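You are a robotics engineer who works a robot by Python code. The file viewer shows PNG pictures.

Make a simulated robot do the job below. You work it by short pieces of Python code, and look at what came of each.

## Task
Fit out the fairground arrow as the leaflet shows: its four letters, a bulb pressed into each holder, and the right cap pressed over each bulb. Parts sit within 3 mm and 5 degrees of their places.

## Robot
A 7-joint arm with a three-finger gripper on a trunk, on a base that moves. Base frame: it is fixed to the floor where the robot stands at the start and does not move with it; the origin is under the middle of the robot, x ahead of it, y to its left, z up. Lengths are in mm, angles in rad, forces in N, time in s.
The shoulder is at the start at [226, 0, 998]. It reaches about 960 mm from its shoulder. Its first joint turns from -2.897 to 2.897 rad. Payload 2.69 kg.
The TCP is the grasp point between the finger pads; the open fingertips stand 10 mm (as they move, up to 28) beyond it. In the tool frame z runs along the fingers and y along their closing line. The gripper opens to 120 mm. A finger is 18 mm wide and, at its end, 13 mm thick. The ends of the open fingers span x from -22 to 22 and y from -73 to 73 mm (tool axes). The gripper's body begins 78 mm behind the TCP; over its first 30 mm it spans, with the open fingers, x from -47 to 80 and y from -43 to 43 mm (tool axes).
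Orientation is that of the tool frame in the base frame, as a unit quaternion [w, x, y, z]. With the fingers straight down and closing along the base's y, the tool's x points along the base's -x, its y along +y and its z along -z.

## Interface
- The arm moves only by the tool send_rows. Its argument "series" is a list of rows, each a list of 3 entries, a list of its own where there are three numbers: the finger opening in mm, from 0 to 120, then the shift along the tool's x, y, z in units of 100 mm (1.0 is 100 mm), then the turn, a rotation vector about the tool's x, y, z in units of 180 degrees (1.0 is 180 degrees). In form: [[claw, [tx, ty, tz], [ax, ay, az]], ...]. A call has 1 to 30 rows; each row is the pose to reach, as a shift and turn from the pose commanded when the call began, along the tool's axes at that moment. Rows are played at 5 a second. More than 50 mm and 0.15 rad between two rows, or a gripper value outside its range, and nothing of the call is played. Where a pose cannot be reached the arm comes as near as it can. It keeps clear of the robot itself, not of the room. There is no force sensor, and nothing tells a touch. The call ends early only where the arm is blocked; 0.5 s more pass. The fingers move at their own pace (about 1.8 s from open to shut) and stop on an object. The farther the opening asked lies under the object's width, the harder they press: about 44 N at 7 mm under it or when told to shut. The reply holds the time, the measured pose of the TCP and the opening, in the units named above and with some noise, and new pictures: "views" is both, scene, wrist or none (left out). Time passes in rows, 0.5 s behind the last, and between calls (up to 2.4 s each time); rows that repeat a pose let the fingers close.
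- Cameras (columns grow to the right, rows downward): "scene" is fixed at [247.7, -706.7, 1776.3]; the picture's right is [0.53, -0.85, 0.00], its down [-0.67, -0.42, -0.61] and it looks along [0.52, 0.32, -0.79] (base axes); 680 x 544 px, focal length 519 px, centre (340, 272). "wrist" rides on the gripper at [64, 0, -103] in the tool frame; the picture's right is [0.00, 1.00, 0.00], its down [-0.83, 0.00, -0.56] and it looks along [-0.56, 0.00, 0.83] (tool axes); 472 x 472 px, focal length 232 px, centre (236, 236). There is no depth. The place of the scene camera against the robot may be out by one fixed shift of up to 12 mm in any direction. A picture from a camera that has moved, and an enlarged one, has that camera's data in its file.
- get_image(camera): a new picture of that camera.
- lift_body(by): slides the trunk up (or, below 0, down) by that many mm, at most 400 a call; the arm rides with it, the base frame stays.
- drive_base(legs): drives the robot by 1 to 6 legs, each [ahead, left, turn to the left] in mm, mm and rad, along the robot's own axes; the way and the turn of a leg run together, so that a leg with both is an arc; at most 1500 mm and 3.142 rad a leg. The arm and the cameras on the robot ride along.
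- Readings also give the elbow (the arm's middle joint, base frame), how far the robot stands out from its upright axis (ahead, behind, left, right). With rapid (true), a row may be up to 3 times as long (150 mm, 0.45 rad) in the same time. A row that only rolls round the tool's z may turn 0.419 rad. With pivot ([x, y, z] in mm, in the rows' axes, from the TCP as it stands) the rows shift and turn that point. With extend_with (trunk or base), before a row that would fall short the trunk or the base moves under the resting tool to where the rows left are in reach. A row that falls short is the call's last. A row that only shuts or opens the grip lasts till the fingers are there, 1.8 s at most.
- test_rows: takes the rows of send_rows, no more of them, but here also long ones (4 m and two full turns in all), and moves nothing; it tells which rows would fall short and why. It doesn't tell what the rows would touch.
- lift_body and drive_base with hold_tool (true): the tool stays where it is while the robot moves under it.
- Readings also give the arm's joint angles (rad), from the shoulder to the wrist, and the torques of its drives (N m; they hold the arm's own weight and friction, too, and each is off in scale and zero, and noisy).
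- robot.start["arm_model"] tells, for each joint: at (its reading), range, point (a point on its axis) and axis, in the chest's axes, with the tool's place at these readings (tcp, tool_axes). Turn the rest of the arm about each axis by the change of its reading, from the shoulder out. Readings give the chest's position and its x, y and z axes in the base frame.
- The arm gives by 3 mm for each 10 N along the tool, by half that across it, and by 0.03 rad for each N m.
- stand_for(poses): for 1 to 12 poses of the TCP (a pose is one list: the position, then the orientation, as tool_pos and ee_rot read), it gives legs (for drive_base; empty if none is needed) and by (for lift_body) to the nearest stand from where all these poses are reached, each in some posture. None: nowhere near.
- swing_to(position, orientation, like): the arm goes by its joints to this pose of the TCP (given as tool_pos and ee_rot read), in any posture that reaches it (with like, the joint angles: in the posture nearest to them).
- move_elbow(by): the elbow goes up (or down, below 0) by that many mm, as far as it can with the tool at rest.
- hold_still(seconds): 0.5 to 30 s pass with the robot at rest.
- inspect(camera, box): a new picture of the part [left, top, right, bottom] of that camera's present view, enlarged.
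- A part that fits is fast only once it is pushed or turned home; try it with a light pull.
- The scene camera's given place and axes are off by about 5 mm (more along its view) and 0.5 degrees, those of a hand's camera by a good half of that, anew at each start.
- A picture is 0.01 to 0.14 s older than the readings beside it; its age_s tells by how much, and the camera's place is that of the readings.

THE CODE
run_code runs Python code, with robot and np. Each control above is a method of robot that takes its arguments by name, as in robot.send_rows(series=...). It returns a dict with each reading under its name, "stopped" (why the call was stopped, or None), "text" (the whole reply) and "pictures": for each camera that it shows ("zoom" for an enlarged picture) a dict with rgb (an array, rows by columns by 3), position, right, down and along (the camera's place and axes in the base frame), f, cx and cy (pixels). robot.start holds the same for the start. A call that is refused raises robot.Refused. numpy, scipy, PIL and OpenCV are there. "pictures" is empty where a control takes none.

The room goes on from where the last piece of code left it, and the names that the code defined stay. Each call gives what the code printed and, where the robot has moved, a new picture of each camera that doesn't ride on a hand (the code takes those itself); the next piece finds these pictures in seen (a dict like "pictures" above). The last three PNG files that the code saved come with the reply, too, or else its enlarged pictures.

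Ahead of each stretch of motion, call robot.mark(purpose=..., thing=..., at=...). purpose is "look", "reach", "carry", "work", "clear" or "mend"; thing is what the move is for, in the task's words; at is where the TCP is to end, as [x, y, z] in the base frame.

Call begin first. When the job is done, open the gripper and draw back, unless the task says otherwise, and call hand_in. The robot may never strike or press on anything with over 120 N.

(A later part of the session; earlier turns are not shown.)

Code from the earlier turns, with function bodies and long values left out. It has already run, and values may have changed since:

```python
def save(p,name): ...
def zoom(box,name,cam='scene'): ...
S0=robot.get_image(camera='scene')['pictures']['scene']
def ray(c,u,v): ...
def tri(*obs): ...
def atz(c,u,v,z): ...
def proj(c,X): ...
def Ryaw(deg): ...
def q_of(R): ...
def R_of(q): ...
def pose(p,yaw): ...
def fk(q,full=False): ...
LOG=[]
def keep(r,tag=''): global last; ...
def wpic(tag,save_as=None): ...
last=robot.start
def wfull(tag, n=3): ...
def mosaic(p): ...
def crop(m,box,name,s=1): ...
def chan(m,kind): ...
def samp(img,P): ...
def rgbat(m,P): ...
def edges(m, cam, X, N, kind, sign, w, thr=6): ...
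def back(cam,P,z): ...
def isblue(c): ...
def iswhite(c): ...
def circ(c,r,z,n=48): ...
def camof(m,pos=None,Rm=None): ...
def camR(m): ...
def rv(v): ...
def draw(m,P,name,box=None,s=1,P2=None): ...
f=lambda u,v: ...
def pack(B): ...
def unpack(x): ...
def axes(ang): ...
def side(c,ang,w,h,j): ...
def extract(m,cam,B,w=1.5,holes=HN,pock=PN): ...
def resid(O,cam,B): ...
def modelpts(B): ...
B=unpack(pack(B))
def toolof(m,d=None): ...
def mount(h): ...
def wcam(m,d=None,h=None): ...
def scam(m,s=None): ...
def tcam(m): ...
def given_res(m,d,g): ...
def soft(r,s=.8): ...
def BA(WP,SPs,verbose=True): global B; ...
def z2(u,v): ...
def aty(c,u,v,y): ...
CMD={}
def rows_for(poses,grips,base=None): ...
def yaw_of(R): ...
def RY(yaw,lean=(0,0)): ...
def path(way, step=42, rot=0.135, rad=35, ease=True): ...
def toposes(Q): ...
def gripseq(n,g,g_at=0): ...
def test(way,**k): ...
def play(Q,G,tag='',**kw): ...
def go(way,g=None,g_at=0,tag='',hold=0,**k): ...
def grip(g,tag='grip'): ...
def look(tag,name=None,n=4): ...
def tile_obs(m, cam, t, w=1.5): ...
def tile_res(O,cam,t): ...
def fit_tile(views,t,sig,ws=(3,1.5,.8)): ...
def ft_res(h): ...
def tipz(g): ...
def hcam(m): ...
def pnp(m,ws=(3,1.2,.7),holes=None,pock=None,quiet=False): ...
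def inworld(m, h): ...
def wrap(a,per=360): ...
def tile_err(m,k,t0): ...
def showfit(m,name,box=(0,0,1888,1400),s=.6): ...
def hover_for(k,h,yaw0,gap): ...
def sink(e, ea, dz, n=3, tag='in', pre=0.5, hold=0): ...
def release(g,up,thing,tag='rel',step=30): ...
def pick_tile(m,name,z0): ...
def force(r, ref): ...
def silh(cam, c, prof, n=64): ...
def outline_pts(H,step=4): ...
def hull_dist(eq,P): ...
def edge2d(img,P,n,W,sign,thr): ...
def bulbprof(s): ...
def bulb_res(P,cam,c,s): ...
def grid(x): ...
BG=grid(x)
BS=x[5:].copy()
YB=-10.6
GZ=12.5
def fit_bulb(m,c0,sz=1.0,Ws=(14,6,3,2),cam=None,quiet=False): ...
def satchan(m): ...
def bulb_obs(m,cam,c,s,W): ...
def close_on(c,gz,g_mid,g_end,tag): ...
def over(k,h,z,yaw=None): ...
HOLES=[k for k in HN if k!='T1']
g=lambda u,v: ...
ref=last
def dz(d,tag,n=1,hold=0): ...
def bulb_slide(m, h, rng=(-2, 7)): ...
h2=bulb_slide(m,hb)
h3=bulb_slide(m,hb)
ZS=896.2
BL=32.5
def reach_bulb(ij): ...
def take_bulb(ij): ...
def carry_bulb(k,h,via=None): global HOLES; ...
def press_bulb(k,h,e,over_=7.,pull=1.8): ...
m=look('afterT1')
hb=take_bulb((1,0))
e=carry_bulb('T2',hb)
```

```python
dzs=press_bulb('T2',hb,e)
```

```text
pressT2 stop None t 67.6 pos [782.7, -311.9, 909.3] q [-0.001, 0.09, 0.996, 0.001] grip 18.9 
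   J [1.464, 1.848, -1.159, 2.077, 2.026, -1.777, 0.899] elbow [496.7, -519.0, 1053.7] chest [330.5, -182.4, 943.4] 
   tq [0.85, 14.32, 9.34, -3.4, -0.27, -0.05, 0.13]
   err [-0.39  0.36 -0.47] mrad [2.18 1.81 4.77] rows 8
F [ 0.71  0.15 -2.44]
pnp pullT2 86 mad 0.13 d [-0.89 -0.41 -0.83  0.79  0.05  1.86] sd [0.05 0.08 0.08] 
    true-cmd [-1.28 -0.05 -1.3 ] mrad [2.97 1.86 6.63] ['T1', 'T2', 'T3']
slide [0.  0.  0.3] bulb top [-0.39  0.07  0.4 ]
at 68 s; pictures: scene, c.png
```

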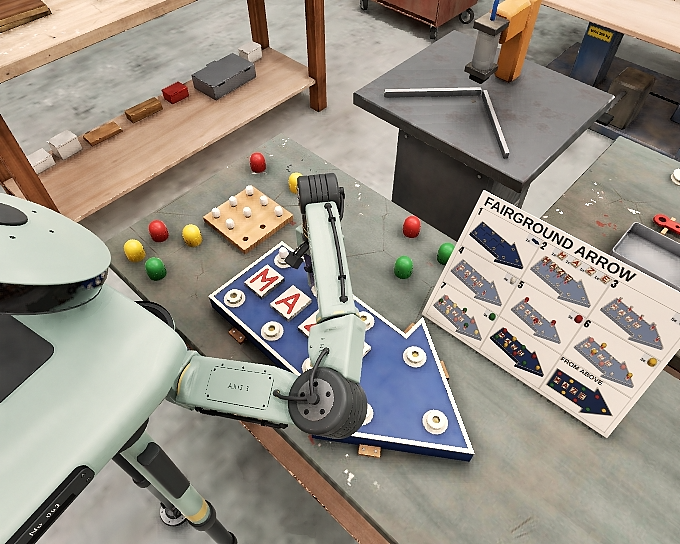

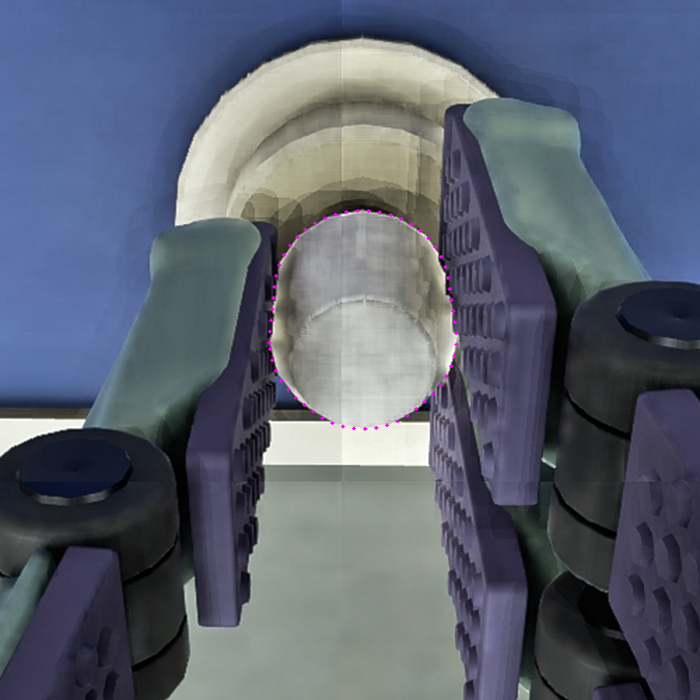

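```python
def bulb_cycle(ij,k):
    global hb,e
    release(36,945-CMD['p'][2],'bulb')
    hb=take_bulb(ij);e=carry_bulb(k,hb);d=press_bulb(k,hb,e,pull=2.4)
    assert abs(d)<.9,d
_keep=keep
def keep(r,tag=''):
    global last
    last=r;LOG.append({k:v for k,v in r.items() if k!='pictures'})
    print(tag,'stop',r['stopped'],'t',r['clock'],'pos',r['tool_pos'],'grip',r['grip_width'],'J',np.round(r['joint angles'],2).tolist(),'elbow',r['elbow'],end='')
    return r
bulb_cycle((2,0),'T3');bulb_cycle((0,1),'T4')
```

```text
rel stop None t 69.2 pos [782.7, -312.2, 944.4] grip 35.6 J [1.46, 1.9, -1.1, 2.02, 2.08, -1.82, 0.88] elbow [500.0, -508.5, 1073.5]   err [-0.39  0.06 -0.6 ] mrad [-4.35 -3.61  4.77] rows 3
atBulb stop None t 71.5 pos [931.2, -84.3, 872.7] grip 35.6 J [0.69, 1.91, -1.45, 1.67, 1.92, -1.66, 1.2] elbow [715.5, -367.9, 1066.1]   err [-0.16 -1.75  0.97] mrad [-4.35 -3.61  4.77] rows 10
bulb [ -0.6    2.04 -12.88] 144 0.29
gripBulb stop None t 72.8 pos [929.4, -82.7, 871.2] grip 19.1 J [0.69, 1.91, -1.45, 1.67, 1.92, -1.65, 1.2] elbow [713.9, -368.5, 1065.2]   err [-1.75 -2.26 -0.15] mrad [0.   0.   2.78] rows 2
bulb [  0.74   0.41 -11.55] 95 0.33
overT3 stop None t 75.9 pos [756.4, -432.9, 922.1] grip 19.1 J [1.68, 1.85, -1.17, 1.95, 1.98, -1.82, 0.55] elbow [426.1, -528.2, 1054.2]   err [-2.5  -3.08  1.15] mrad [-1.81  2.18  4.77] rows 13
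pnp overT3 92 mad 0.13 d [ 0.85  1.19 -0.6   0.31 -0.95  0.71] sd [0.06 0.08 0.08] 
    true-cmd [-1.65 -1.89  0.55] mrad [-1.5   1.23  5.48] ['T2', 'T3', 'T4']
slide [0. 0. 0.] e [ 1.71  1.95 -6.05]
pressT3 stop None t 77.7 pos [759.3, -430.1, 908.8] grip 19.1 J [1.68, 1.82, -1.19, 1.97, 1.96, -1.81, 0.56] elbow [426.6, -526.6, 1045.4]   err [-1.31 -2.24 -0.8 ] mrad [-1.62  4.17  2.78] rows 8
F [-3.56 -3.41 -1.3 ]
pnp pullT3 85 mad 0.11 d [-0.64  0.55 -0.86 -0.85 -1.33  1.38] sd [0.05 0.08 0.08] 
    true-cmd [-1.95 -1.69 -1.65] mrad [-2.48  2.84  4.16] ['T2', 'T3', 'T4']
slide [0.  0.  0.1] bulb top [-0.28  0.24  0.29]
rel stop None t 79.1 pos [758.8, -427.8, 946.5] grip 35.8 J [1.66, 1.88, -1.14, 1.91, 2.02, -1.86, 0.56] elbow [433.9, -522.3, 1064.0]   err [-1.81  0.06  1.5 ] mrad [-1.81  2.18  2.78] rows 3
atBulb stop None t 82.2 pos [830.2, -9.4, 871.3] grip 35.8 J [0.63, 1.92, -1.37, 1.93, 1.97, -1.63, 1.53] elbow [721.2, -351.0, 1070.6]   err [-3.32 -0.98 -0.43] mrad [-1.62  4.17  2.78] rows 13
bulb [  1.72   1.83 -12.01] 134 0.34
gripBulb stop None t 83.4 pos [832.5, -7.4, 872.8] grip 18.5 J [0.62, 1.92, -1.37, 1.92, 1.97, -1.64, 1.53] elbow [723.8, -350.5, 1071.0]   err [-3.05 -0.45  0.58] mrad [-1.62  4.17  2.78] rows 2
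bulb [  0.19   0.46 -13.03] 100 0.35
overT4 stop None t 87.4 pos [741.5, -559.7, 921.4] grip 18.7 J [1.76, 1.84, -1.25, 1.67, 1.88, -1.85, 0.18] elbow [398.0, -524.8, 1049.5]   err [-0.72 -0.87 -1.03] mrad [-1.99  0.18  2.78] rows 17
pnp overT4 85 mad 0.14 d [ 0.68  0.44  0.13  0.83 -0.35  0.63] sd [0.07 0.08 0.1 ] 
    true-cmd [-0.03 -0.43 -0.9 ] mrad [-1.16 -0.16  3.41] ['T3', 'T4', 'TP']
slide [0.  0.  0.2] e [ 0.03  0.48 -4.6 ]
pressT4 stop None t 89.3 pos [742.0, -559.6, 908.9] grip 18.7 J [1.78, 1.88, -1.31, 1.7, 1.92, -1.78, 0.17] elbow [392.2, -519.7, 1058.2]   err [-0.24 -1.25 -3.63] mrad [-1.99  0.18  2.78] rows 8
F [ 2.06 -1.29 -7.21]
pnp pullT4 65 mad 0.14 d [-0.27  0.89  0.53  1.56 -1.02  0.4 ] sd [0.06 0.07 0.1 ] 
    true-cmd [-0.51 -0.36 -3.1 ] mrad [-0.44 -0.84  3.18] ['T3', 'T4', 'TP']
slide [0.  0.  0.3] bulb top [-0.47  0.11  0.5 ]
at 89 s; pictures: scene, a.png, b.png, c.png
```

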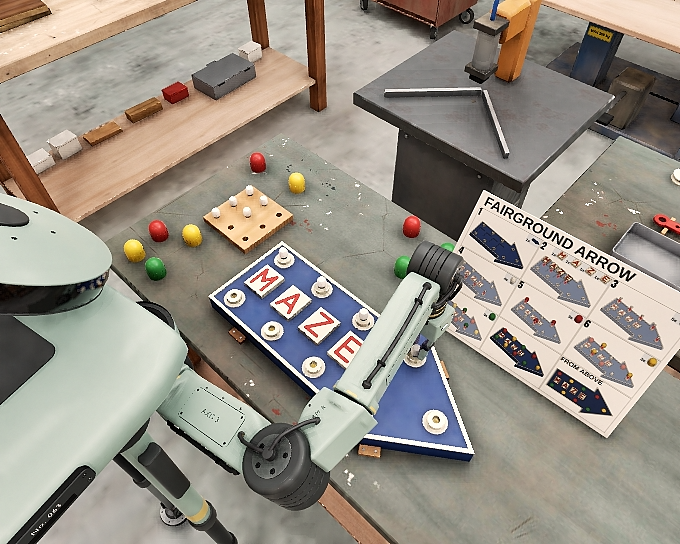

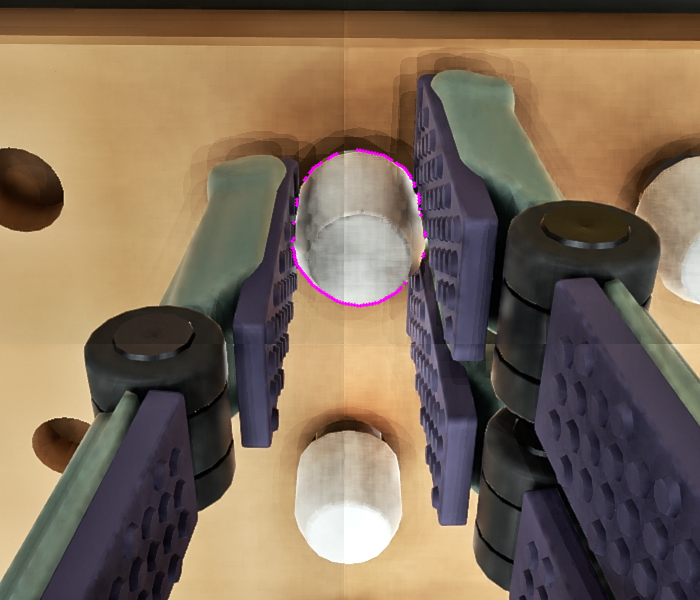

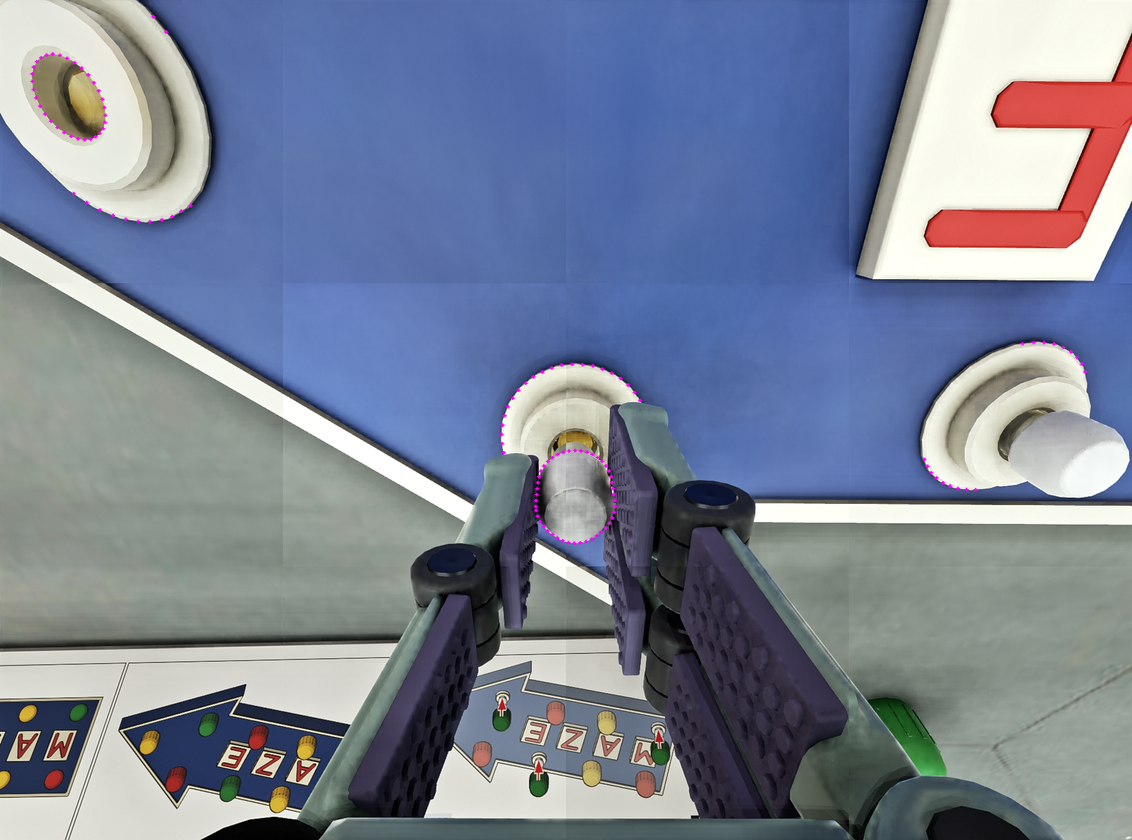

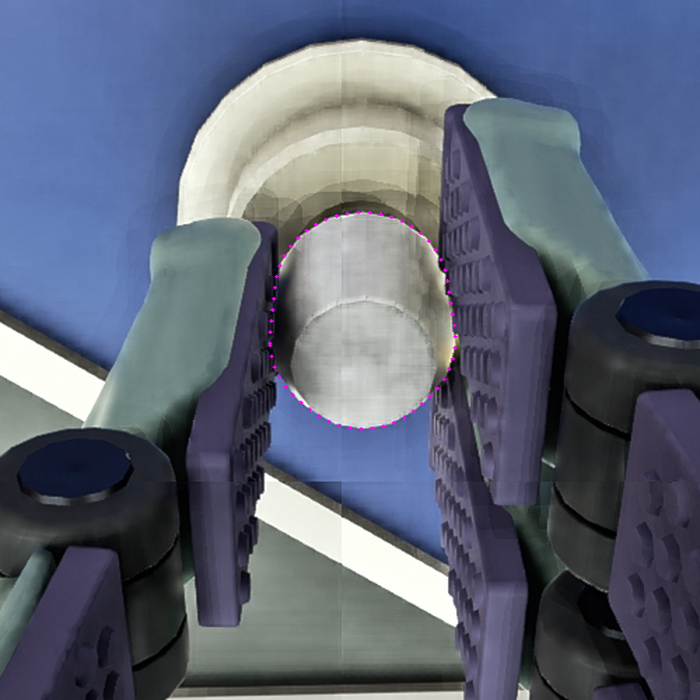

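```python
bulb_cycle((1,1),'TP');bulb_cycle((2,1),'B4')
```

```text
rel stop None t 90.8 pos [741.2, -558.2, 944.1] grip 35.4 J [1.77, 1.92, -1.27, 1.64, 1.96, -1.83, 0.16] elbow [394.0, -517.8, 1076.6]   err [-1.04  0.15 -0.9 ] mrad [-1.99  0.18  2.78] rows 3
atBulb stop None t 94.3 pos [886.3, -18.0, 872.0] grip 35.4 J [0.59, 1.89, -1.4, 1.77, 1.92, -1.67, 1.4] elbow [730.2, -340.7, 1062.3]   err [-1.18  0.51  0.27] mrad [-3.98  0.37  2.78] rows 16
bulb [  1.75   2.02 -13.1 ] 130 0.27
gripBulb stop None t 95.6 pos [887.7, -18.9, 871.9] grip 18.9 J [0.59, 1.89, -1.4, 1.76, 1.92, -1.66, 1.4] elbow [735.0, -343.5, 1060.1]   err [-1.88 -2.06  0.77] mrad [-1.99  0.18  2.78] rows 2
bulb [ -0.77   0.45 -11.65] 98 0.31
overTP stop None t 100.0 pos [642.7, -655.2, 920.4] grip 18.9 J [1.98, 1.88, -1.32, 1.57, 1.89, -1.81, -0.16] elbow [325.6, -505.8, 1059.9]   err [-1.56 -3.07 -0.65] mrad [-3.98  0.37  0.79] rows 20
pnp overTP 62 mad 0.15 d [-1.02  0.39  0.24  0.1  -0.42  2.08] sd [0.08 0.08 0.14] 
    true-cmd [-2.57 -2.68 -0.41] mrad [-3.88 -0.06  2.87] ['B4', 'T4', 'TP']
slide [0.  0.  0.1] e [ 2.57  2.86 -5.09]
pressTP stop None t 101.8 pos [644.0, -652.5, 907.9] grip 18.9 J [1.99, 1.87, -1.34, 1.6, 1.88, -1.78, -0.14] elbow [322.7, -507.4, 1055.2]   err [-2.83 -3.22 -2.76] mrad [-7.59  4.72 -1.2 ] rows 8
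F [-3.21 -6.23 -3.81]
pnp pullTP 27 mad 0.2 d [ 0.15  0.76 -0.31  0.15  0.2   0.42] sd [0.08 0.08 0.25] 
    true-cmd [-2.68 -2.46 -3.07] mrad [-7.45  4.92 -0.78] ['B4', 'TP']
slide [0.  0.  0.7] bulb top [-0.16  0.31  0.44]
rel stop None t 103.3 pos [646.7, -649.5, 944.0] grip 35.5 J [1.97, 1.92, -1.3, 1.54, 1.92, -1.83, -0.15] elbow [328.7, -504.1, 1073.5]   err [-0.13 -0.22 -1.  ] mrad [-2.36 -3.8  -1.2 ] rows 3
atBulb stop None t 107.6 pos [940.8, -30.0, 871.2] grip 35.5 J [0.55, 1.92, -1.48, 1.58, 1.91, -1.65, 1.25] elbow [735.2, -326.2, 1065.2]   err [-0.64 -1.41 -0.53] mrad [-2.36 -3.8  -1.2 ] rows 19
bulb [  0.89   1.86 -12.77] 146 0.31
gripBulb stop None t 108.8 pos [940.4, -28.6, 871.3] grip 18.7 J [0.54, 1.91, -1.48, 1.58, 1.91, -1.65, 1.25] elbow [738.9, -326.1, 1065.4]   err [-2.26 -1.67 -0.16] mrad [-2.36 -3.8  -1.2 ] rows 2
bulb [ -0.27   0.5  -11.38] 93 0.34
Traceback (most recent call last):
  File "code49", line 1, in <module>
    bulb_cycle((1,1),'TP');bulb_cycle((2,1),'B4')
                           ~~~~~~~~~~^^^^^^^^^^^^
  File "code48", line 4, in bulb_cycle
    hb=take_bulb(ij);e=carry_bulb(k,hb);d=press_bulb(k,hb,e,pull=2.4)
                       ~~~~~~~~~~^^^^^^
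  File "code46", line 20, in carry_bulb
    Q=path(way,rad=32);r=robot.test_rows(series=rows_for(toposes(np.vstack([Q,Q[-1]-[0,0,21,0,0,0]])),[CMD['g']]*(len(Q)+1)));assert 'every row' in r['text'],r['text']
                                                                                                                                     ^^^^^^^^^^^^^^^^^^^^^^^^
AssertionError: would fall short: row 17, 18, 19, 20 (row 17: the arm would meet the robot's body; short by 17.0 mm and 0.0 rad; another posture of the arm reaches the last pose; with extend_with the robot looks for a place from which the rows are in reach)
at 109 s; pictures: scene, b.png, c.png, a.png
```

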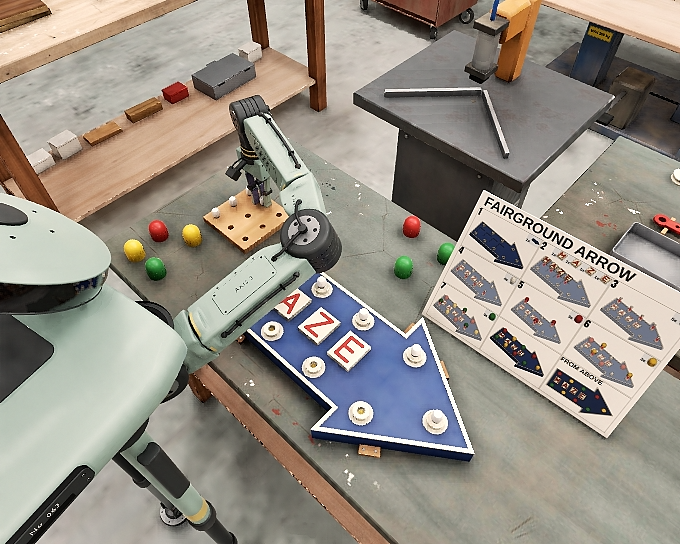

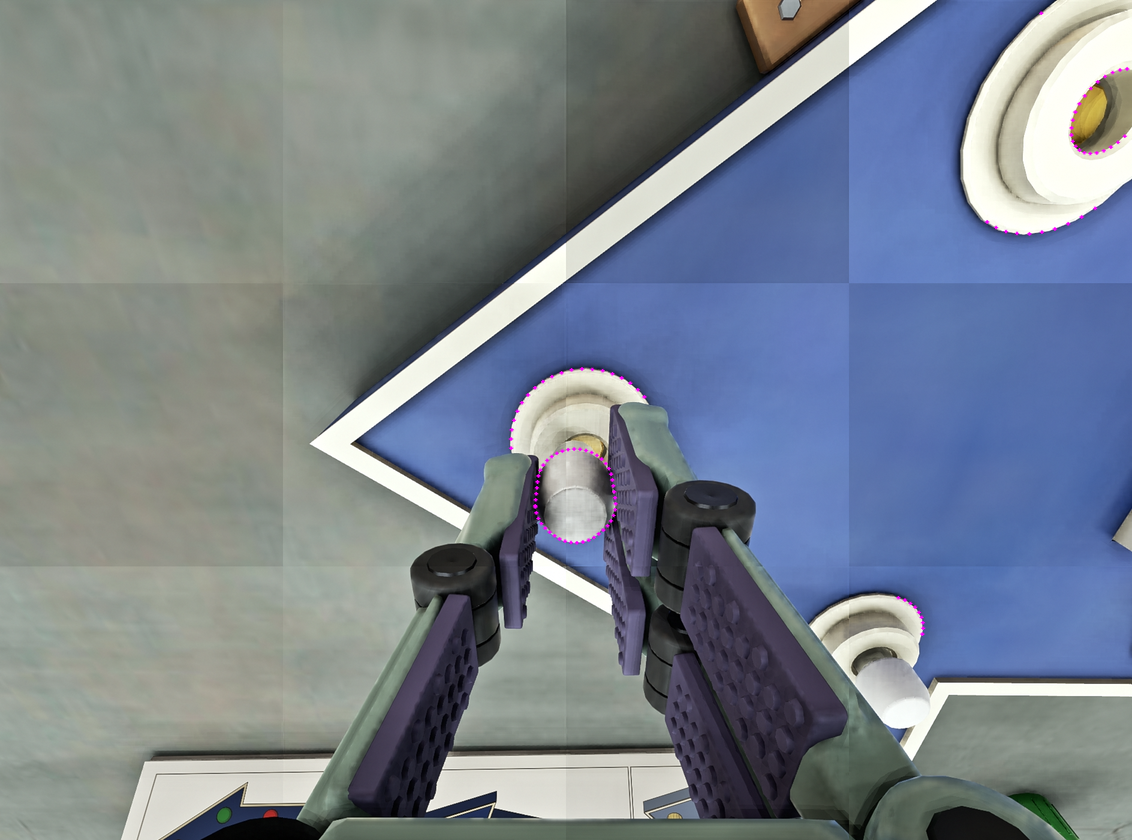

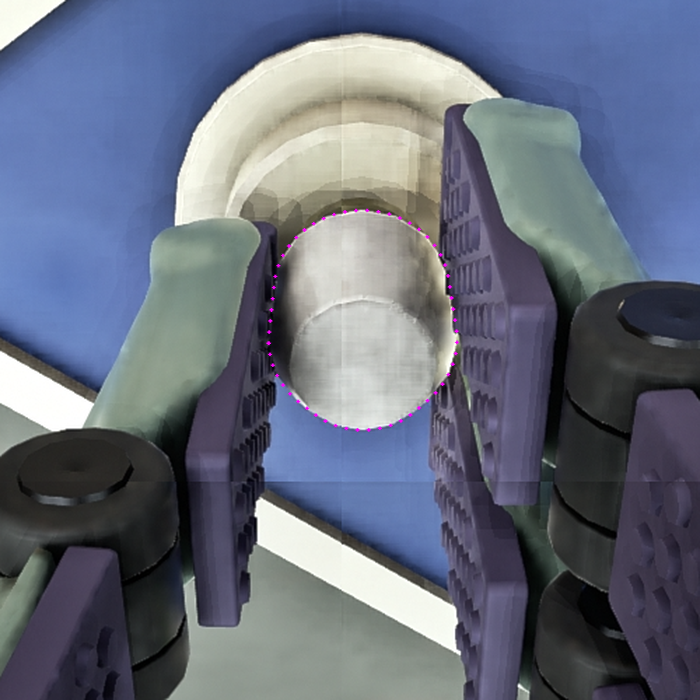

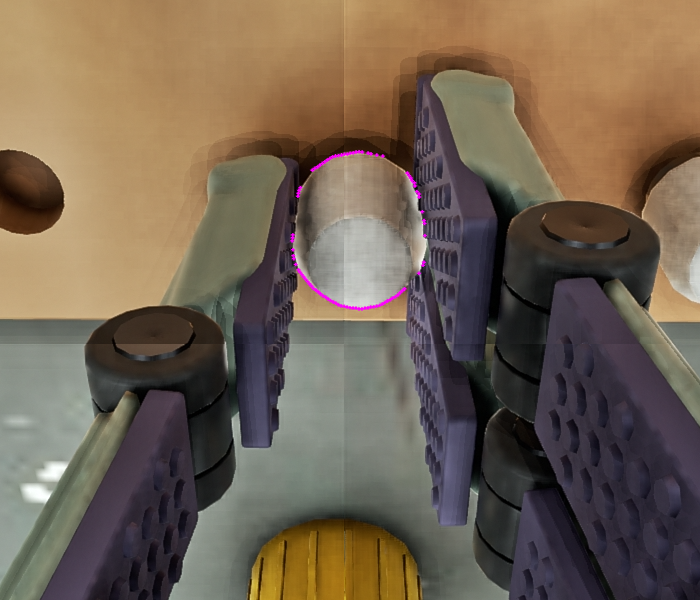

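```python
robot.mark(purpose='carry',thing='bulb',at=over('B4',hb,ZS-hb[2]).tolist())
go([(np.r_[CMD['p'][:2],955],YB)],tag='lift',ease=False,step=32)
r0=last;print(r0['robot x, y, heading'],r0['chest position'],r0['chest axes'])
r=keep(robot.drive_base(legs=[[0,67,-0.3]]),'turn');print();print(r['text'])
Ra,Rb=np.array(r0['chest axes']).T,np.array(r['chest axes']).T
dth=np.degrees(np.arctan2((Rb@Ra.T)[1,0],(Rb@Ra.T)[0,0]));print(dth,np.degrees(r['robot x, y, heading'][2]-r0['robot x, y, heading'][2]),yaw_of(R_of(r['ee_rot']))-yaw_of(R_of(r0['ee_rot'])))
m=look('turned','a.png');HOLES=['B1','B2','B3','B4'];p,R=pnp(m,ws=(5,2,.8));print(p,yaw_of(R))
```

```text
lift stop None t 109.9 pos [940.6, -28.1, 954.8] grip 18.7 J [0.51, 2.02, -1.41, 1.44, 2.0, -1.77, 1.2] elbow [729.4, -308.6, 1105.1]   err [-2.06 -1.17 -0.2 ] mrad [-2.36 -3.8  -1.2 ] rows 3
[206.6, -184.0, -0.004] [330.5, -182.3, 940.9] [[1.0, -0.0001, -0.0002], [0.0001, 1.0, 0.0], [0.0002, 0.0, 1.0]]
turn stop None t 111.3 pos [962.8, -184.4, 952.6] grip 18.7 J [0.51, 2.02, -1.41, 1.44, 2.0, -1.77, 1.2] elbow [680.8, -391.1, 1102.1]
clock: 111.3
tool_pos: [962.8, -184.4, 952.6]
ee_rot: [0.002, 0.24, 0.971, -0.001]
grip_width: 18.7
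joint angles: [0.508, 2.019, -1.407, 1.445, 2.0, -1.772, 1.204]
joint torques: [0.67, 19.21, 8.48, -2.99, -0.28, -0.13, 0.09]
elbow: [680.8, -391.1, 1102.1]
trunk travel left (down, up): [-519.0, 95.0]
robot x, y, heading: [213.4, -114.5, -0.297]
stands out: [785.0, 306.0, 306.0, 306.0]
chest position: [332.7, -152.1, 942.3]
chest axes: [[0.9558, -0.2941, 0.0], [0.2941, 0.9558, 0.0], [0.0, 0.0, 1.0]]
-17.09742062786465 -16.78766339733312 -17.098026608700295
pnp turned 0 mad None d [ 0.21  0.5   0.36 -0.51  0.09  0.08] sd [0.64 0.64 0.64] 
    true-cmd [  20.35 -156.97   -2.04] mrad [  -2.89   -3.8  -299.54] []
[ 963.01 -183.9   952.96] -27.761990791044596
at 111 s; pictures: scene, a.png
```

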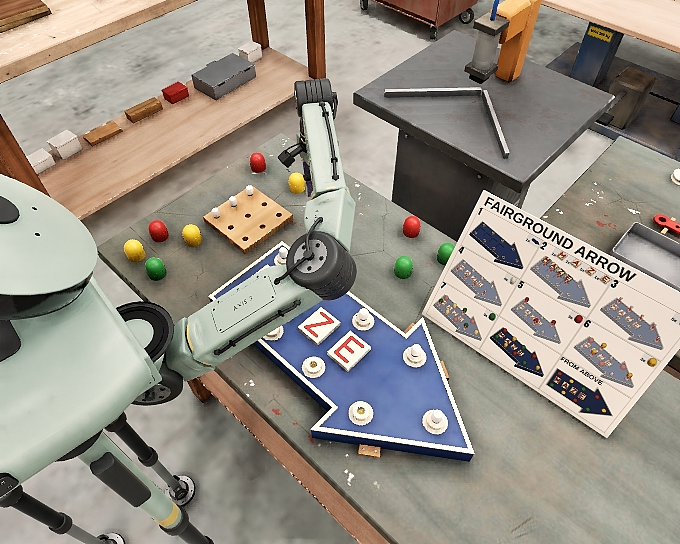

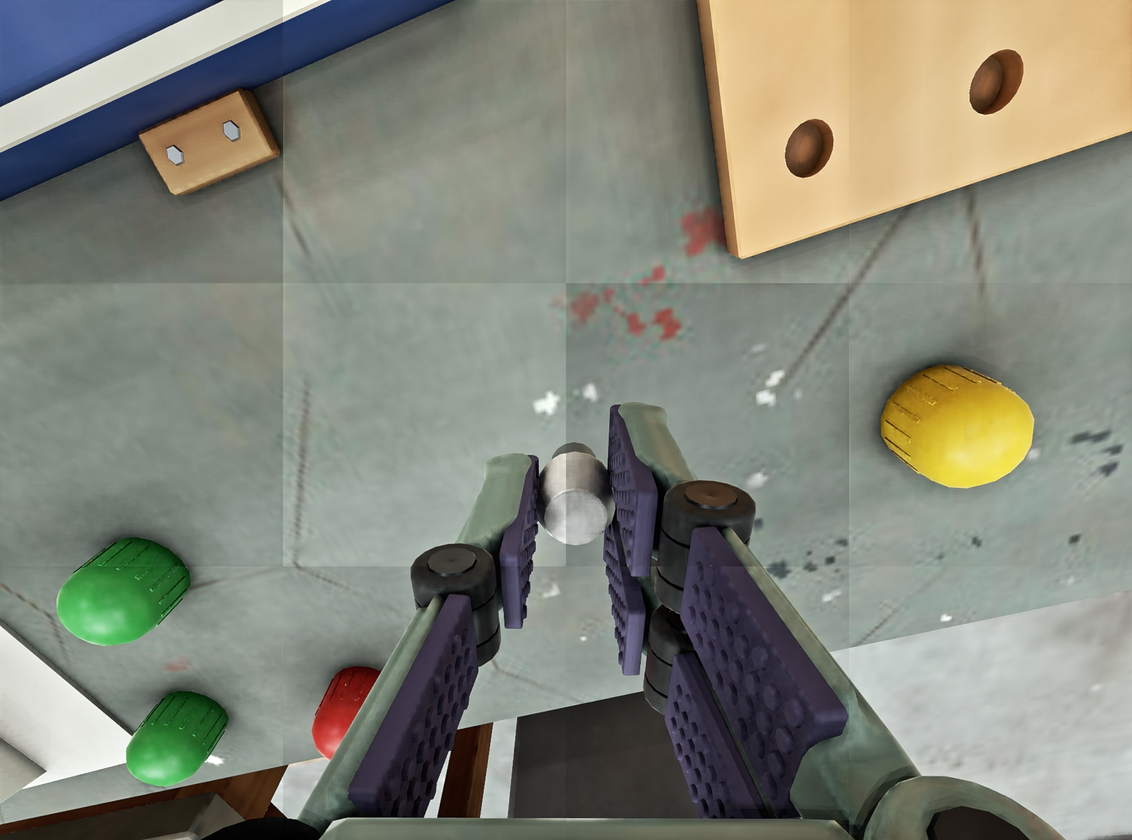

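```python
CMD.update(p=np.array([963.0,-183.9,954.6]),yaw=-27.6,R=Ryaw(-27.6))
for k in('B4','B3','B2','B1'):
    tgt=over(k,hb,900);print(k,end=' ');test([(np.r_[tgt[:2],955],YB),(tgt,YB)],rad=32)
def carry_bulb(k,h,lift=True):
    global HOLES
    tgt=over(k,h,871.4+BL+5.5-h[2])
    way=([(np.r_[CMD['p'][:2],955],YB)] if lift else [])+[(np.r_[tgt[:2],955],YB),(tgt,YB)]
    Q=path(way,rad=32);r=robot.test_rows(series=rows_for(toposes(np.vstack([Q,Q[-1]-[0,0,21,0,0,0]])),[CMD['g']]*(len(Q)+1)));assert 'every row' in r['text'],r['text']
    robot.mark(purpose='carry',thing='bulb',at=over(k,h,ZS-h[2]).tolist())
    go(way,tag='over'+k,rad=32)
    HOLES=[a for a in HOLES if a!=k]
    m=look('over'+k);pnp(m,ws=(4,1.5,.7));h2=bulb_slide(m,h,(-2,2))
    e=np.r_[B[k],871.4+BL]-inworld(m,h-[0,0,BL])-[0,0,BL];print('slide',h2-h,'e',e)
    m['OO']=[[(0,0,outline_pts(silh(hcam(m),h,bulbprof(BS))[0],10))]];showfit(m,'b.png')
    assert any(o[0]=='fl' and o[1]==k for o in m['O']) and abs(h2[2]-h[2])<.8 and np.abs(e[:2]).max()<4 and -10<e[2]<-1
    return e
e=carry_bulb('B4',hb,lift=False);d=press_bulb('B4',hb,e,pull=2.4)
```

```text
B4 15 every row is in reach
B3 13 every row is in reach
B2 11 every row is in reach
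B1 10 every row is in reach
overB4 stop None t 114.8 pos [583.0, -528.2, 920.0] grip 18.7 J [1.94, 1.84, -1.13, 2.04, 2.03, -1.82, 0.11] elbow [244.1, -470.9, 1051.4]   err [-2.63  1.08 -0.78] mrad [-1.62  4.17 -1.2 ] rows 15
pnp overB4 106 mad 0.11 d [-0.28  0.05  0.01  0.7  -0.94 -0.42] sd [0.06 0.08 0.08] 
    true-cmd [-2.92  1.13 -0.78] mrad [-0.92  3.23 -1.62] ['B3', 'B4', 'T4', 'TP']
slide [0.  0.  0.1] e [ 3.06 -1.09 -4.72]
pressB4 stop None t 116.8 pos [583.8, -529.5, 906.8] grip 18.7 J [1.94, 1.83, -1.15, 2.06, 2.0, -1.8, 0.12] elbow [241.7, -470.8, 1046.6]   err [-4.89  0.87 -3.96] mrad [ 0.37  3.98 -3.19] rows 8
F [-3.47 -0.62 -2.05]
pnp pullB4 101 mad 0.11 d [ 1.66  0.39  1.04 -1.42  1.21  0.12] sd [0.05 0.07 0.08] 
    true-cmd [-3.23  1.26 -2.92] mrad [-1.05  5.19 -3.07] ['B3', 'B4', 'T4', 'TP']
slide [0.  0.  0.2] bulb top [-0.23  0.16  0.46]
at 117 s; pictures: scene, b.png, c.png
```

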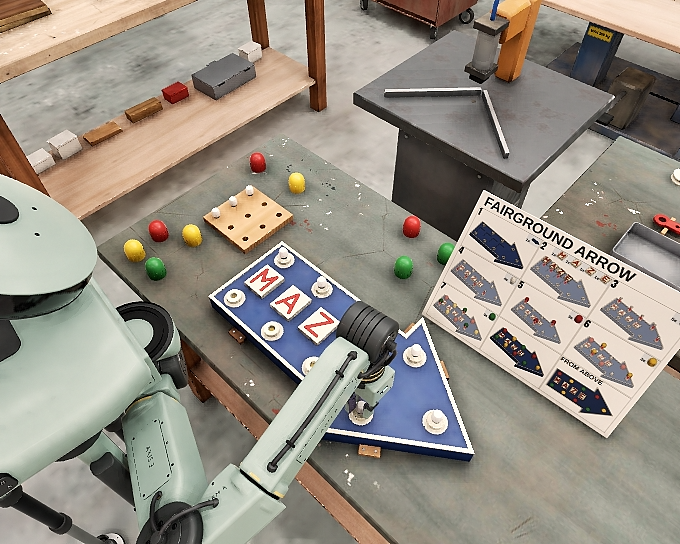

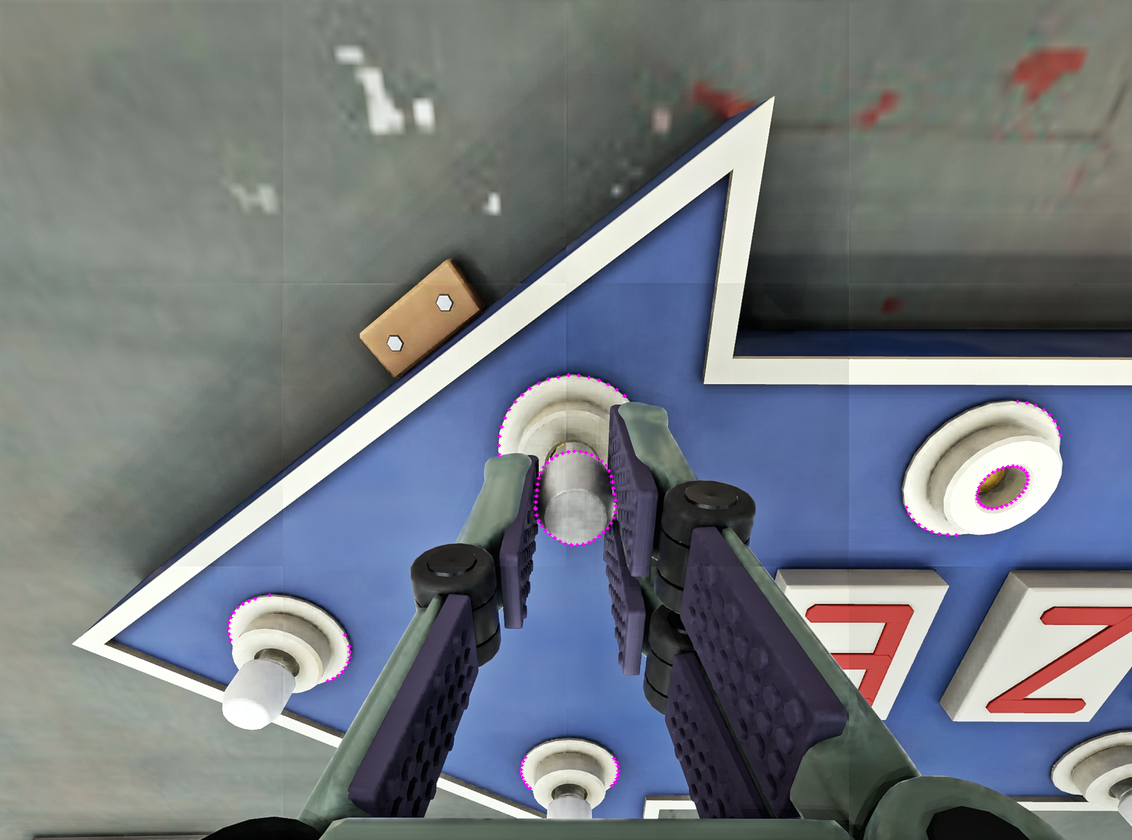

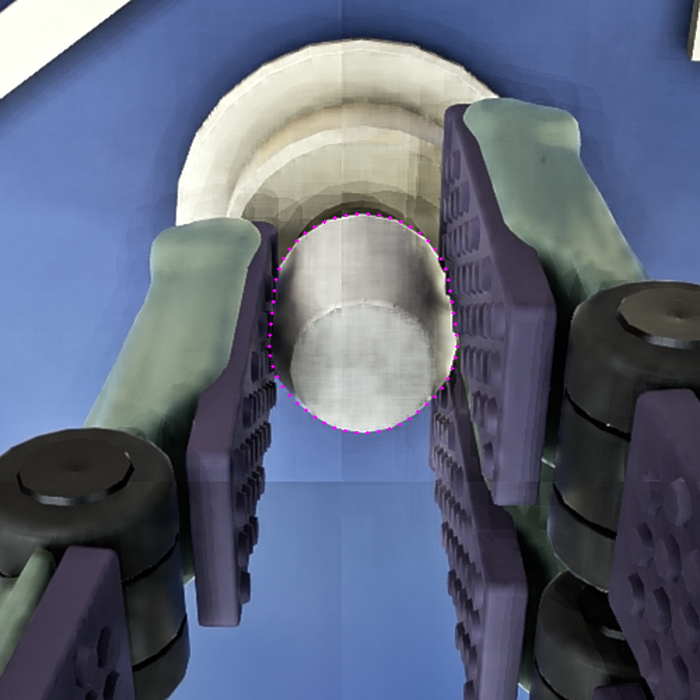

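```python
CMD['p']=CMD['p']+[-1.5,.3,-.3]
bulb_cycle((2,2),'B3');bulb_cycle((1,2),'B2');bulb_cycle((0,2),'B1')
```

```text
rel stop None t 118.3 pos [587.4, -528.9, 943.1] grip 35.7 J [1.92, 1.88, -1.09, 2.0, 2.06, -1.85, 0.1] elbow [248.4, -468.2, 1064.8]   err [ 0.21  1.17 -1.9 ] mrad [-1.99  0.18 -3.19] rows 3
atBulb stop None t 122.5 pos [953.6, 26.2, 869.0] grip 35.7 J [0.08, 1.91, -1.53, 1.45, 1.91, -1.66, 1.28] elbow [756.4, -274.8, 1063.4]   err [ 2.07  0.83 -2.73] mrad [-1.99  0.18 -3.19] rows 19
bulb [-1.49  0.23 -9.99] 143 0.33
gripBulb stop None t 123.7 pos [951.4, 25.4, 874.0] grip 18.9 J [0.09, 1.92, -1.52, 1.45, 1.91, -1.66, 1.28] elbow [757.1, -275.9, 1067.2]   err [ 1.3  -0.46 -0.24] mrad [-1.99  0.18 -3.19] rows 2
bulb [ -0.19   0.41 -12.86] 86 0.34
overB3 stop None t 127.6 pos [616.7, -403.0, 921.1] grip 18.9 J [1.83, 1.88, -1.0, 2.29, 2.19, -1.76, 0.5] elbow [276.7, -482.7, 1069.3]   err [ 0.17 -0.06 -1.16] mrad [-1.99  0.18 -3.19] rows 17
pnp overB3 122 mad 0.13 d [0.25 0.66 0.08 0.63 0.86 0.72] sd [0.05 0.07 0.07] 
    true-cmd [ 0.43  0.6  -1.08] mrad [-1.37  1.05 -2.47] ['B2', 'B3', 'B4', 'T3', 'T4']
slide [0.  0.  0.1] e [-0.38 -0.54 -4.42]
pressB3 stop None t 129.3 pos [615.9, -402.8, 909.9] grip 18.9 J [1.84, 1.87, -1.02, 2.31, 2.17, -1.74, 0.5] elbow [272.6, -483.7, 1064.3]   err [-0.25  0.68 -2.64] mrad [-1.99  0.18 -3.19] rows 8
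F [-2.3  -4.41 -8.47]
pnp pullB3 102 mad 0.13 d [ 0.29 -0.09 -0.79  0.19 -0.11 -0.26] sd [0.05 0.07 0.07] 
    true-cmd [ 0.05  0.59 -3.42] mrad [-1.8   0.08 -3.45] ['B2', 'B3', 'B4', 'T3']
slide [0.  0.  0.2] bulb top [-0.33  0.03  0.26]
rel stop None t 130.8 pos [614.5, -402.1, 945.9] grip 35.4 J [1.84, 1.91, -0.95, 2.25, 2.24, -1.79, 0.49] elbow [276.9, -479.1, 1079.0]   err [-1.65  1.38  0.9 ] mrad [-2.18 -1.81 -5.18] rows 3
atBulb stop None t 134.5 pos [899.2, 33.9, 869.9] grip 35.4 J [0.14, 1.92, -1.47, 1.64, 1.93, -1.64, 1.42] elbow [749.5, -293.0, 1068.1]   err [ 1.63 -1.55 -1.83] mrad [-4.17 -1.62 -5.37] rows 16
bulb [ -3.13   1.13 -10.35] 141 0.34
gripBulb stop None t 135.8 pos [896.4, 36.2, 873.1] grip 18.7 J [0.14, 1.93, -1.47, 1.65, 1.93, -1.64, 1.43] elbow [747.7, -292.3, 1071.3]   err [ 1.7  -0.94 -0.78] mrad [-4.17 -1.62 -5.18] rows 2
bulb [  0.6    0.44 -13.09] 99 0.31
overB2 stop None t 139.0 pos [640.2, -285.6, 922.1] grip 18.7 J [1.5, 1.86, -0.87, 2.42, 2.3, -1.77, 1.0] elbow [378.7, -517.5, 1063.0]   err [ 2.22 -0.51 -0.39] mrad [-4.17 -1.62 -5.18] rows 14
pnp overB2 122 mad 0.13 d [-0.21  0.28 -0.65  0.52  0.4   2.22] sd [0.05 0.07 0.07] 
    true-cmd [ 2.01 -0.23 -1.05] mrad [-3.65 -1.22 -2.97] ['B1', 'B2', 'B3', 'T2', 'T3']
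slide [0.  0.  0.1] e [-2.06  0.4  -4.45]
pressB2 stop None t 141.1 pos [637.0, -285.5, 912.6] grip 18.7 J [1.51, 1.84, -0.88, 2.46, 2.28, -1.75, 1.0] elbow [377.7, -521.8, 1059.4]   err [ 1.08 -0.81 -0.14] mrad [-6.34 -3.43 -3.19] rows 8
F [ 3.17 -1.03 -3.58]
pnp pullB2 113 mad 0.13 d [ 0.31  1.38 -1.12  0.91 -0.89 -1.24] sd [0.05 0.07 0.07] 
    true-cmd [ 1.39  0.57 -1.26] mrad [-5.43 -4.31 -4.44] ['B1', 'B2', 'B3', 'T2', 'T3']
slide [0.  0.  0.7] bulb top [-0.62  0.9   2.89]
Traceback (most recent call last):
  File "code52", line 2, in <module>
    bulb_cycle((2,2),'B3');bulb_cycle((1,2),'B2');bulb_cycle((0,2),'B1')
                           ~~~~~~~~~~^^^^^^^^^^^^
  File "code48", line 5, in bulb_cycle
    assert abs(d)<.9,d
           ^^^^^^^^^
AssertionError: 2.8876002071125413
at 141 s; pictures: scene, a.png, b.png, c.png
```

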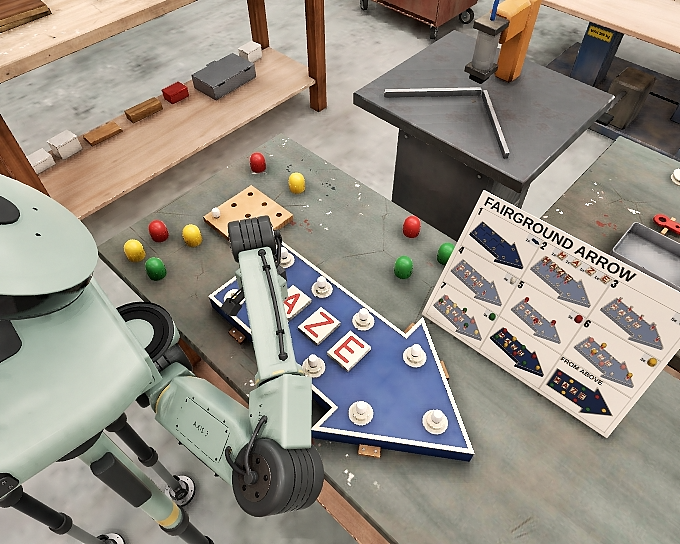

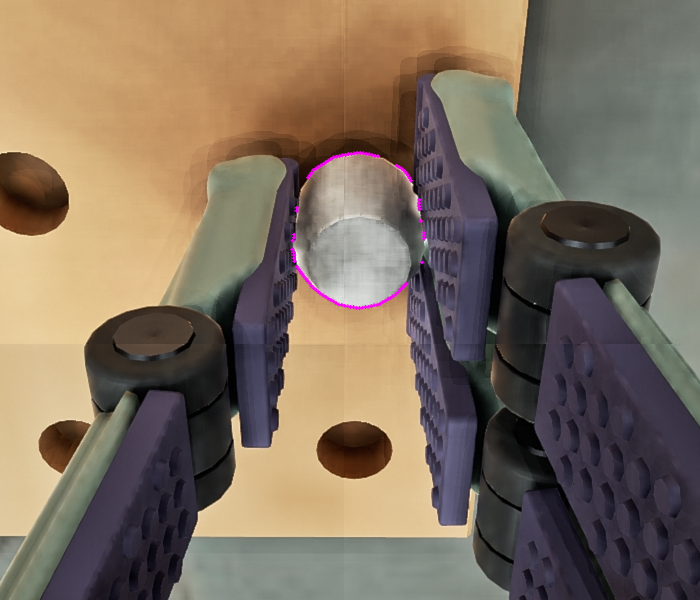

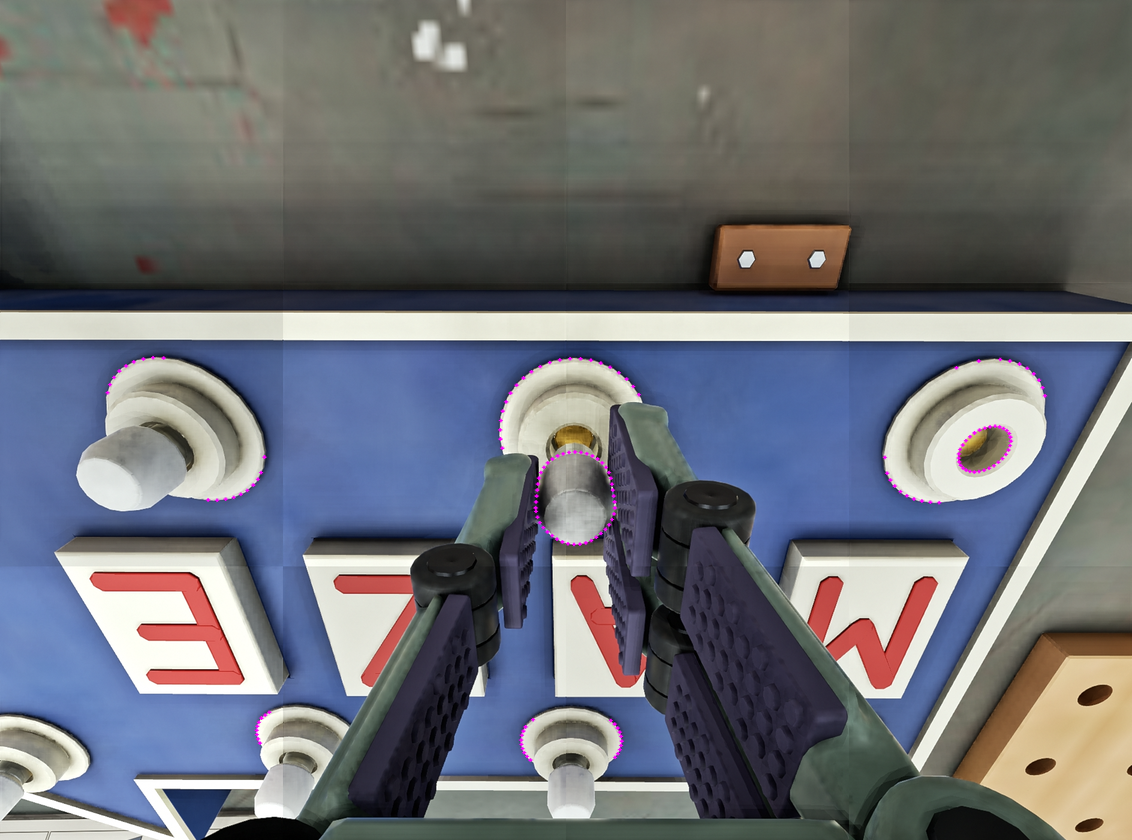

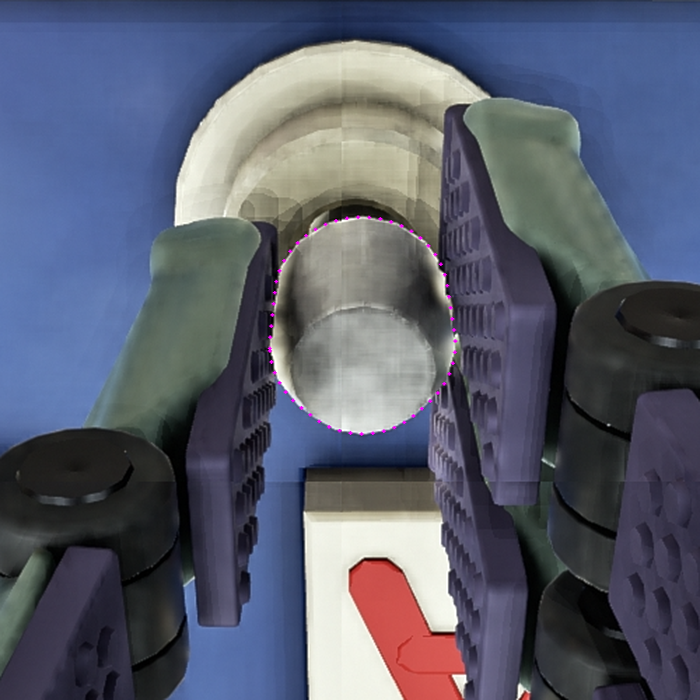

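```python
def repress(k,h,over_=8.5,pull=2.4):
    m=look('re'+k);pnp(m);h2=bulb_slide(m,h);X=inworld(m,h2);e=np.r_[B[k],ZS]-inworld(m,h2-[0,0,BL])-[0,0,BL];print('e',e)
    ref=last;p0=CMD['p'].copy();seat=e[2]
    robot.mark(purpose='mend',thing='bulb',at=(p0+e).tolist())
    zs=[0,seat,seat-over_*.6,seat-over_,seat-over_,seat-over_,seat-2,seat+pull]
    play(np.array([np.r_[p0+[e[0],e[1],z],CMD['yaw'],CMD['lean']] for z in zs]),[CMD['g']]*len(zs),'press'+k);print('F',force(last,ref))
    m=look('pull'+k);pnp(m);h2=bulb_slide(m,h);X=inworld(m,h2);print('slide',h2-h,'bulb top',X-np.r_[B[k],ZS])
    draw(m,outline_pts(silh(hcam(m),h2,bulbprof(BS))[0],8),'c.png',(700,600,1200,1100),1.4)
    return X[2]-ZS
d=repress('B2',hb)
```

```text
pnp reB2 113 mad 0.13 d [ 0.31  1.38 -1.12  0.9  -0.88 -1.23] sd [0.05 0.07 0.07] 
    true-cmd [ 1.39  0.57 -1.26] mrad [-5.44 -4.3  -4.43] ['B1', 'B2', 'B3', 'T2', 'T3']
e [ 0.48 -0.72 -2.89]
pressB2 stop None t 143.0 pos [637.2, -285.9, 912.5] grip 18.7 J [1.51, 1.84, -0.88, 2.45, 2.28, -1.76, 1.0] elbow [380.0, -520.9, 1058.1]   err [ 0.81 -0.49  0.24] mrad [-4.17 -1.62 -1.2 ] rows 8
F [-2.15  2.18  2.17]
pnp pullB2 105 mad 0.14 d [ 0.27  1.28 -1.05  1.31 -0.56 -2.01] sd [0.05 0.07 0.08] 
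    true-cmd [ 1.07  0.79 -0.8 ] mrad [-2.86 -2.18 -3.22] ['B1', 'B2', 'B3', 'T2']
slide [0.  0.  1.3] bulb top [-0.49  0.43  3.46]
at 143 s; pictures: scene, c.png
```

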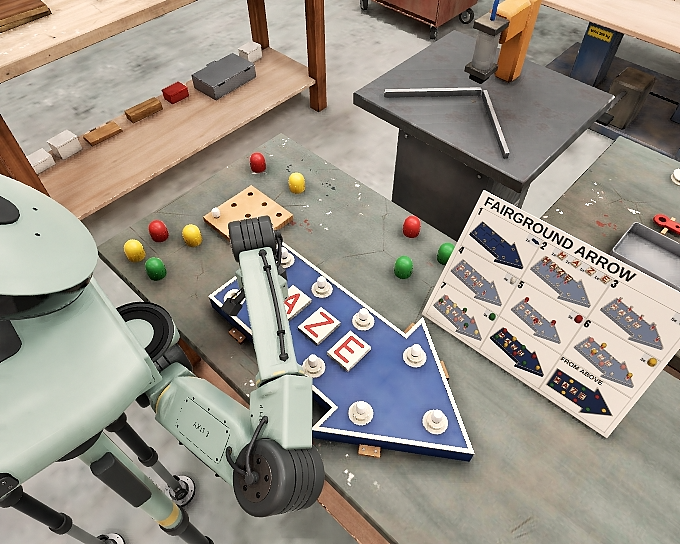

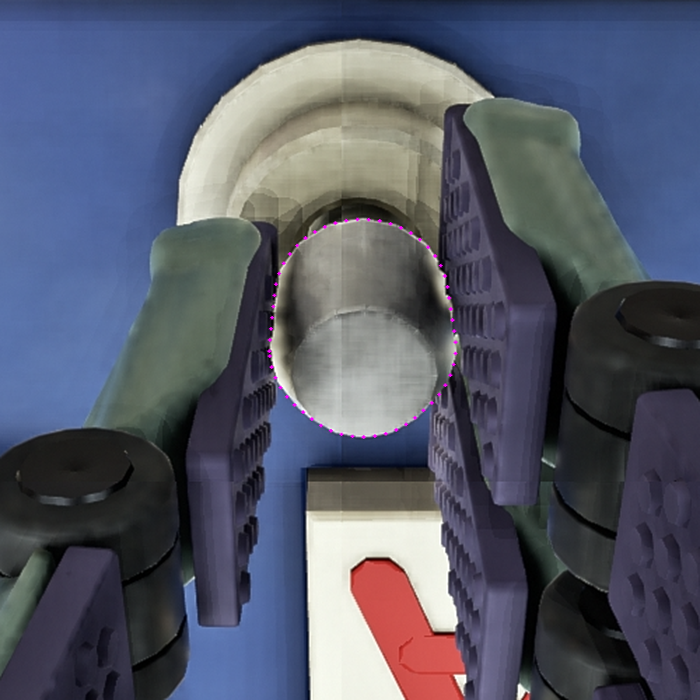

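```python
m=look('re2');pnp(m);h2=bulb_slide(m,hb);e=np.r_[B['B2'],ZS]-inworld(m,h2-[0,0,BL])-[0,0,BL];print('e',e)
ref=last;p0=CMD['p'].copy();seat=e[2]
zs=[seat+1,seat-2,seat-5,seat-7.5]
play(np.array([np.r_[p0+[e[0]*.7,e[1],z],CMD['yaw'],CMD['lean']] for z in zs]),[CMD['g']]*len(zs),'press');print('F',force(last,ref))
m=look('underload');pnp(m);h3=bulb_slide(m,hb);X=inworld(m,h3);print('slide',h3-hb,'bulb top',X-np.r_[B['B2'],ZS])
draw(m,outline_pts(silh(hcam(m),h3,bulbprof(BS))[0],8),'c.png',(700,600,1200,1100),2)
u,v=proj(scam(S0),np.r_[B['B2'],885]);zz=zoom([u-40,v-32,u+40,v+32],'a.png')
```

```text
pnp re2 105 mad 0.13 d [ 0.27  1.28 -1.05  1.31 -0.52 -2.03] sd [0.05 0.07 0.08] 
    true-cmd [ 1.08  0.8  -0.81] mrad [-2.86 -2.13 -3.23] ['B1', 'B2', 'B3', 'T2']
e [ 0.41 -0.34 -3.45]
press stop None t 144.0 pos [637.7, -285.4, 907.9] grip 18.7 J [1.51, 1.83, -0.9, 2.46, 2.26, -1.75, 1.0] elbow [378.3, -522.2, 1056.0]   err [1.02 0.35 6.6 ] mrad [-0.37 -3.98 -5.37] rows 4
F [ 0.63 -0.18 19.06]
pnp underload 104 mad 0.15 d [-0.22  0.45 -0.56  0.08 -0.16  0.23] sd [0.05 0.08 0.08] 
    true-cmd [0.8  0.81 6.03] mrad [-0.29 -4.15 -5.15] ['B1', 'B2', 'B3', 'T2']
slide [0.  0.  1.3] bulb top [-0.45  0.13 -0.66]
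at 144 s; pictures: scene, c.png, a.png
```

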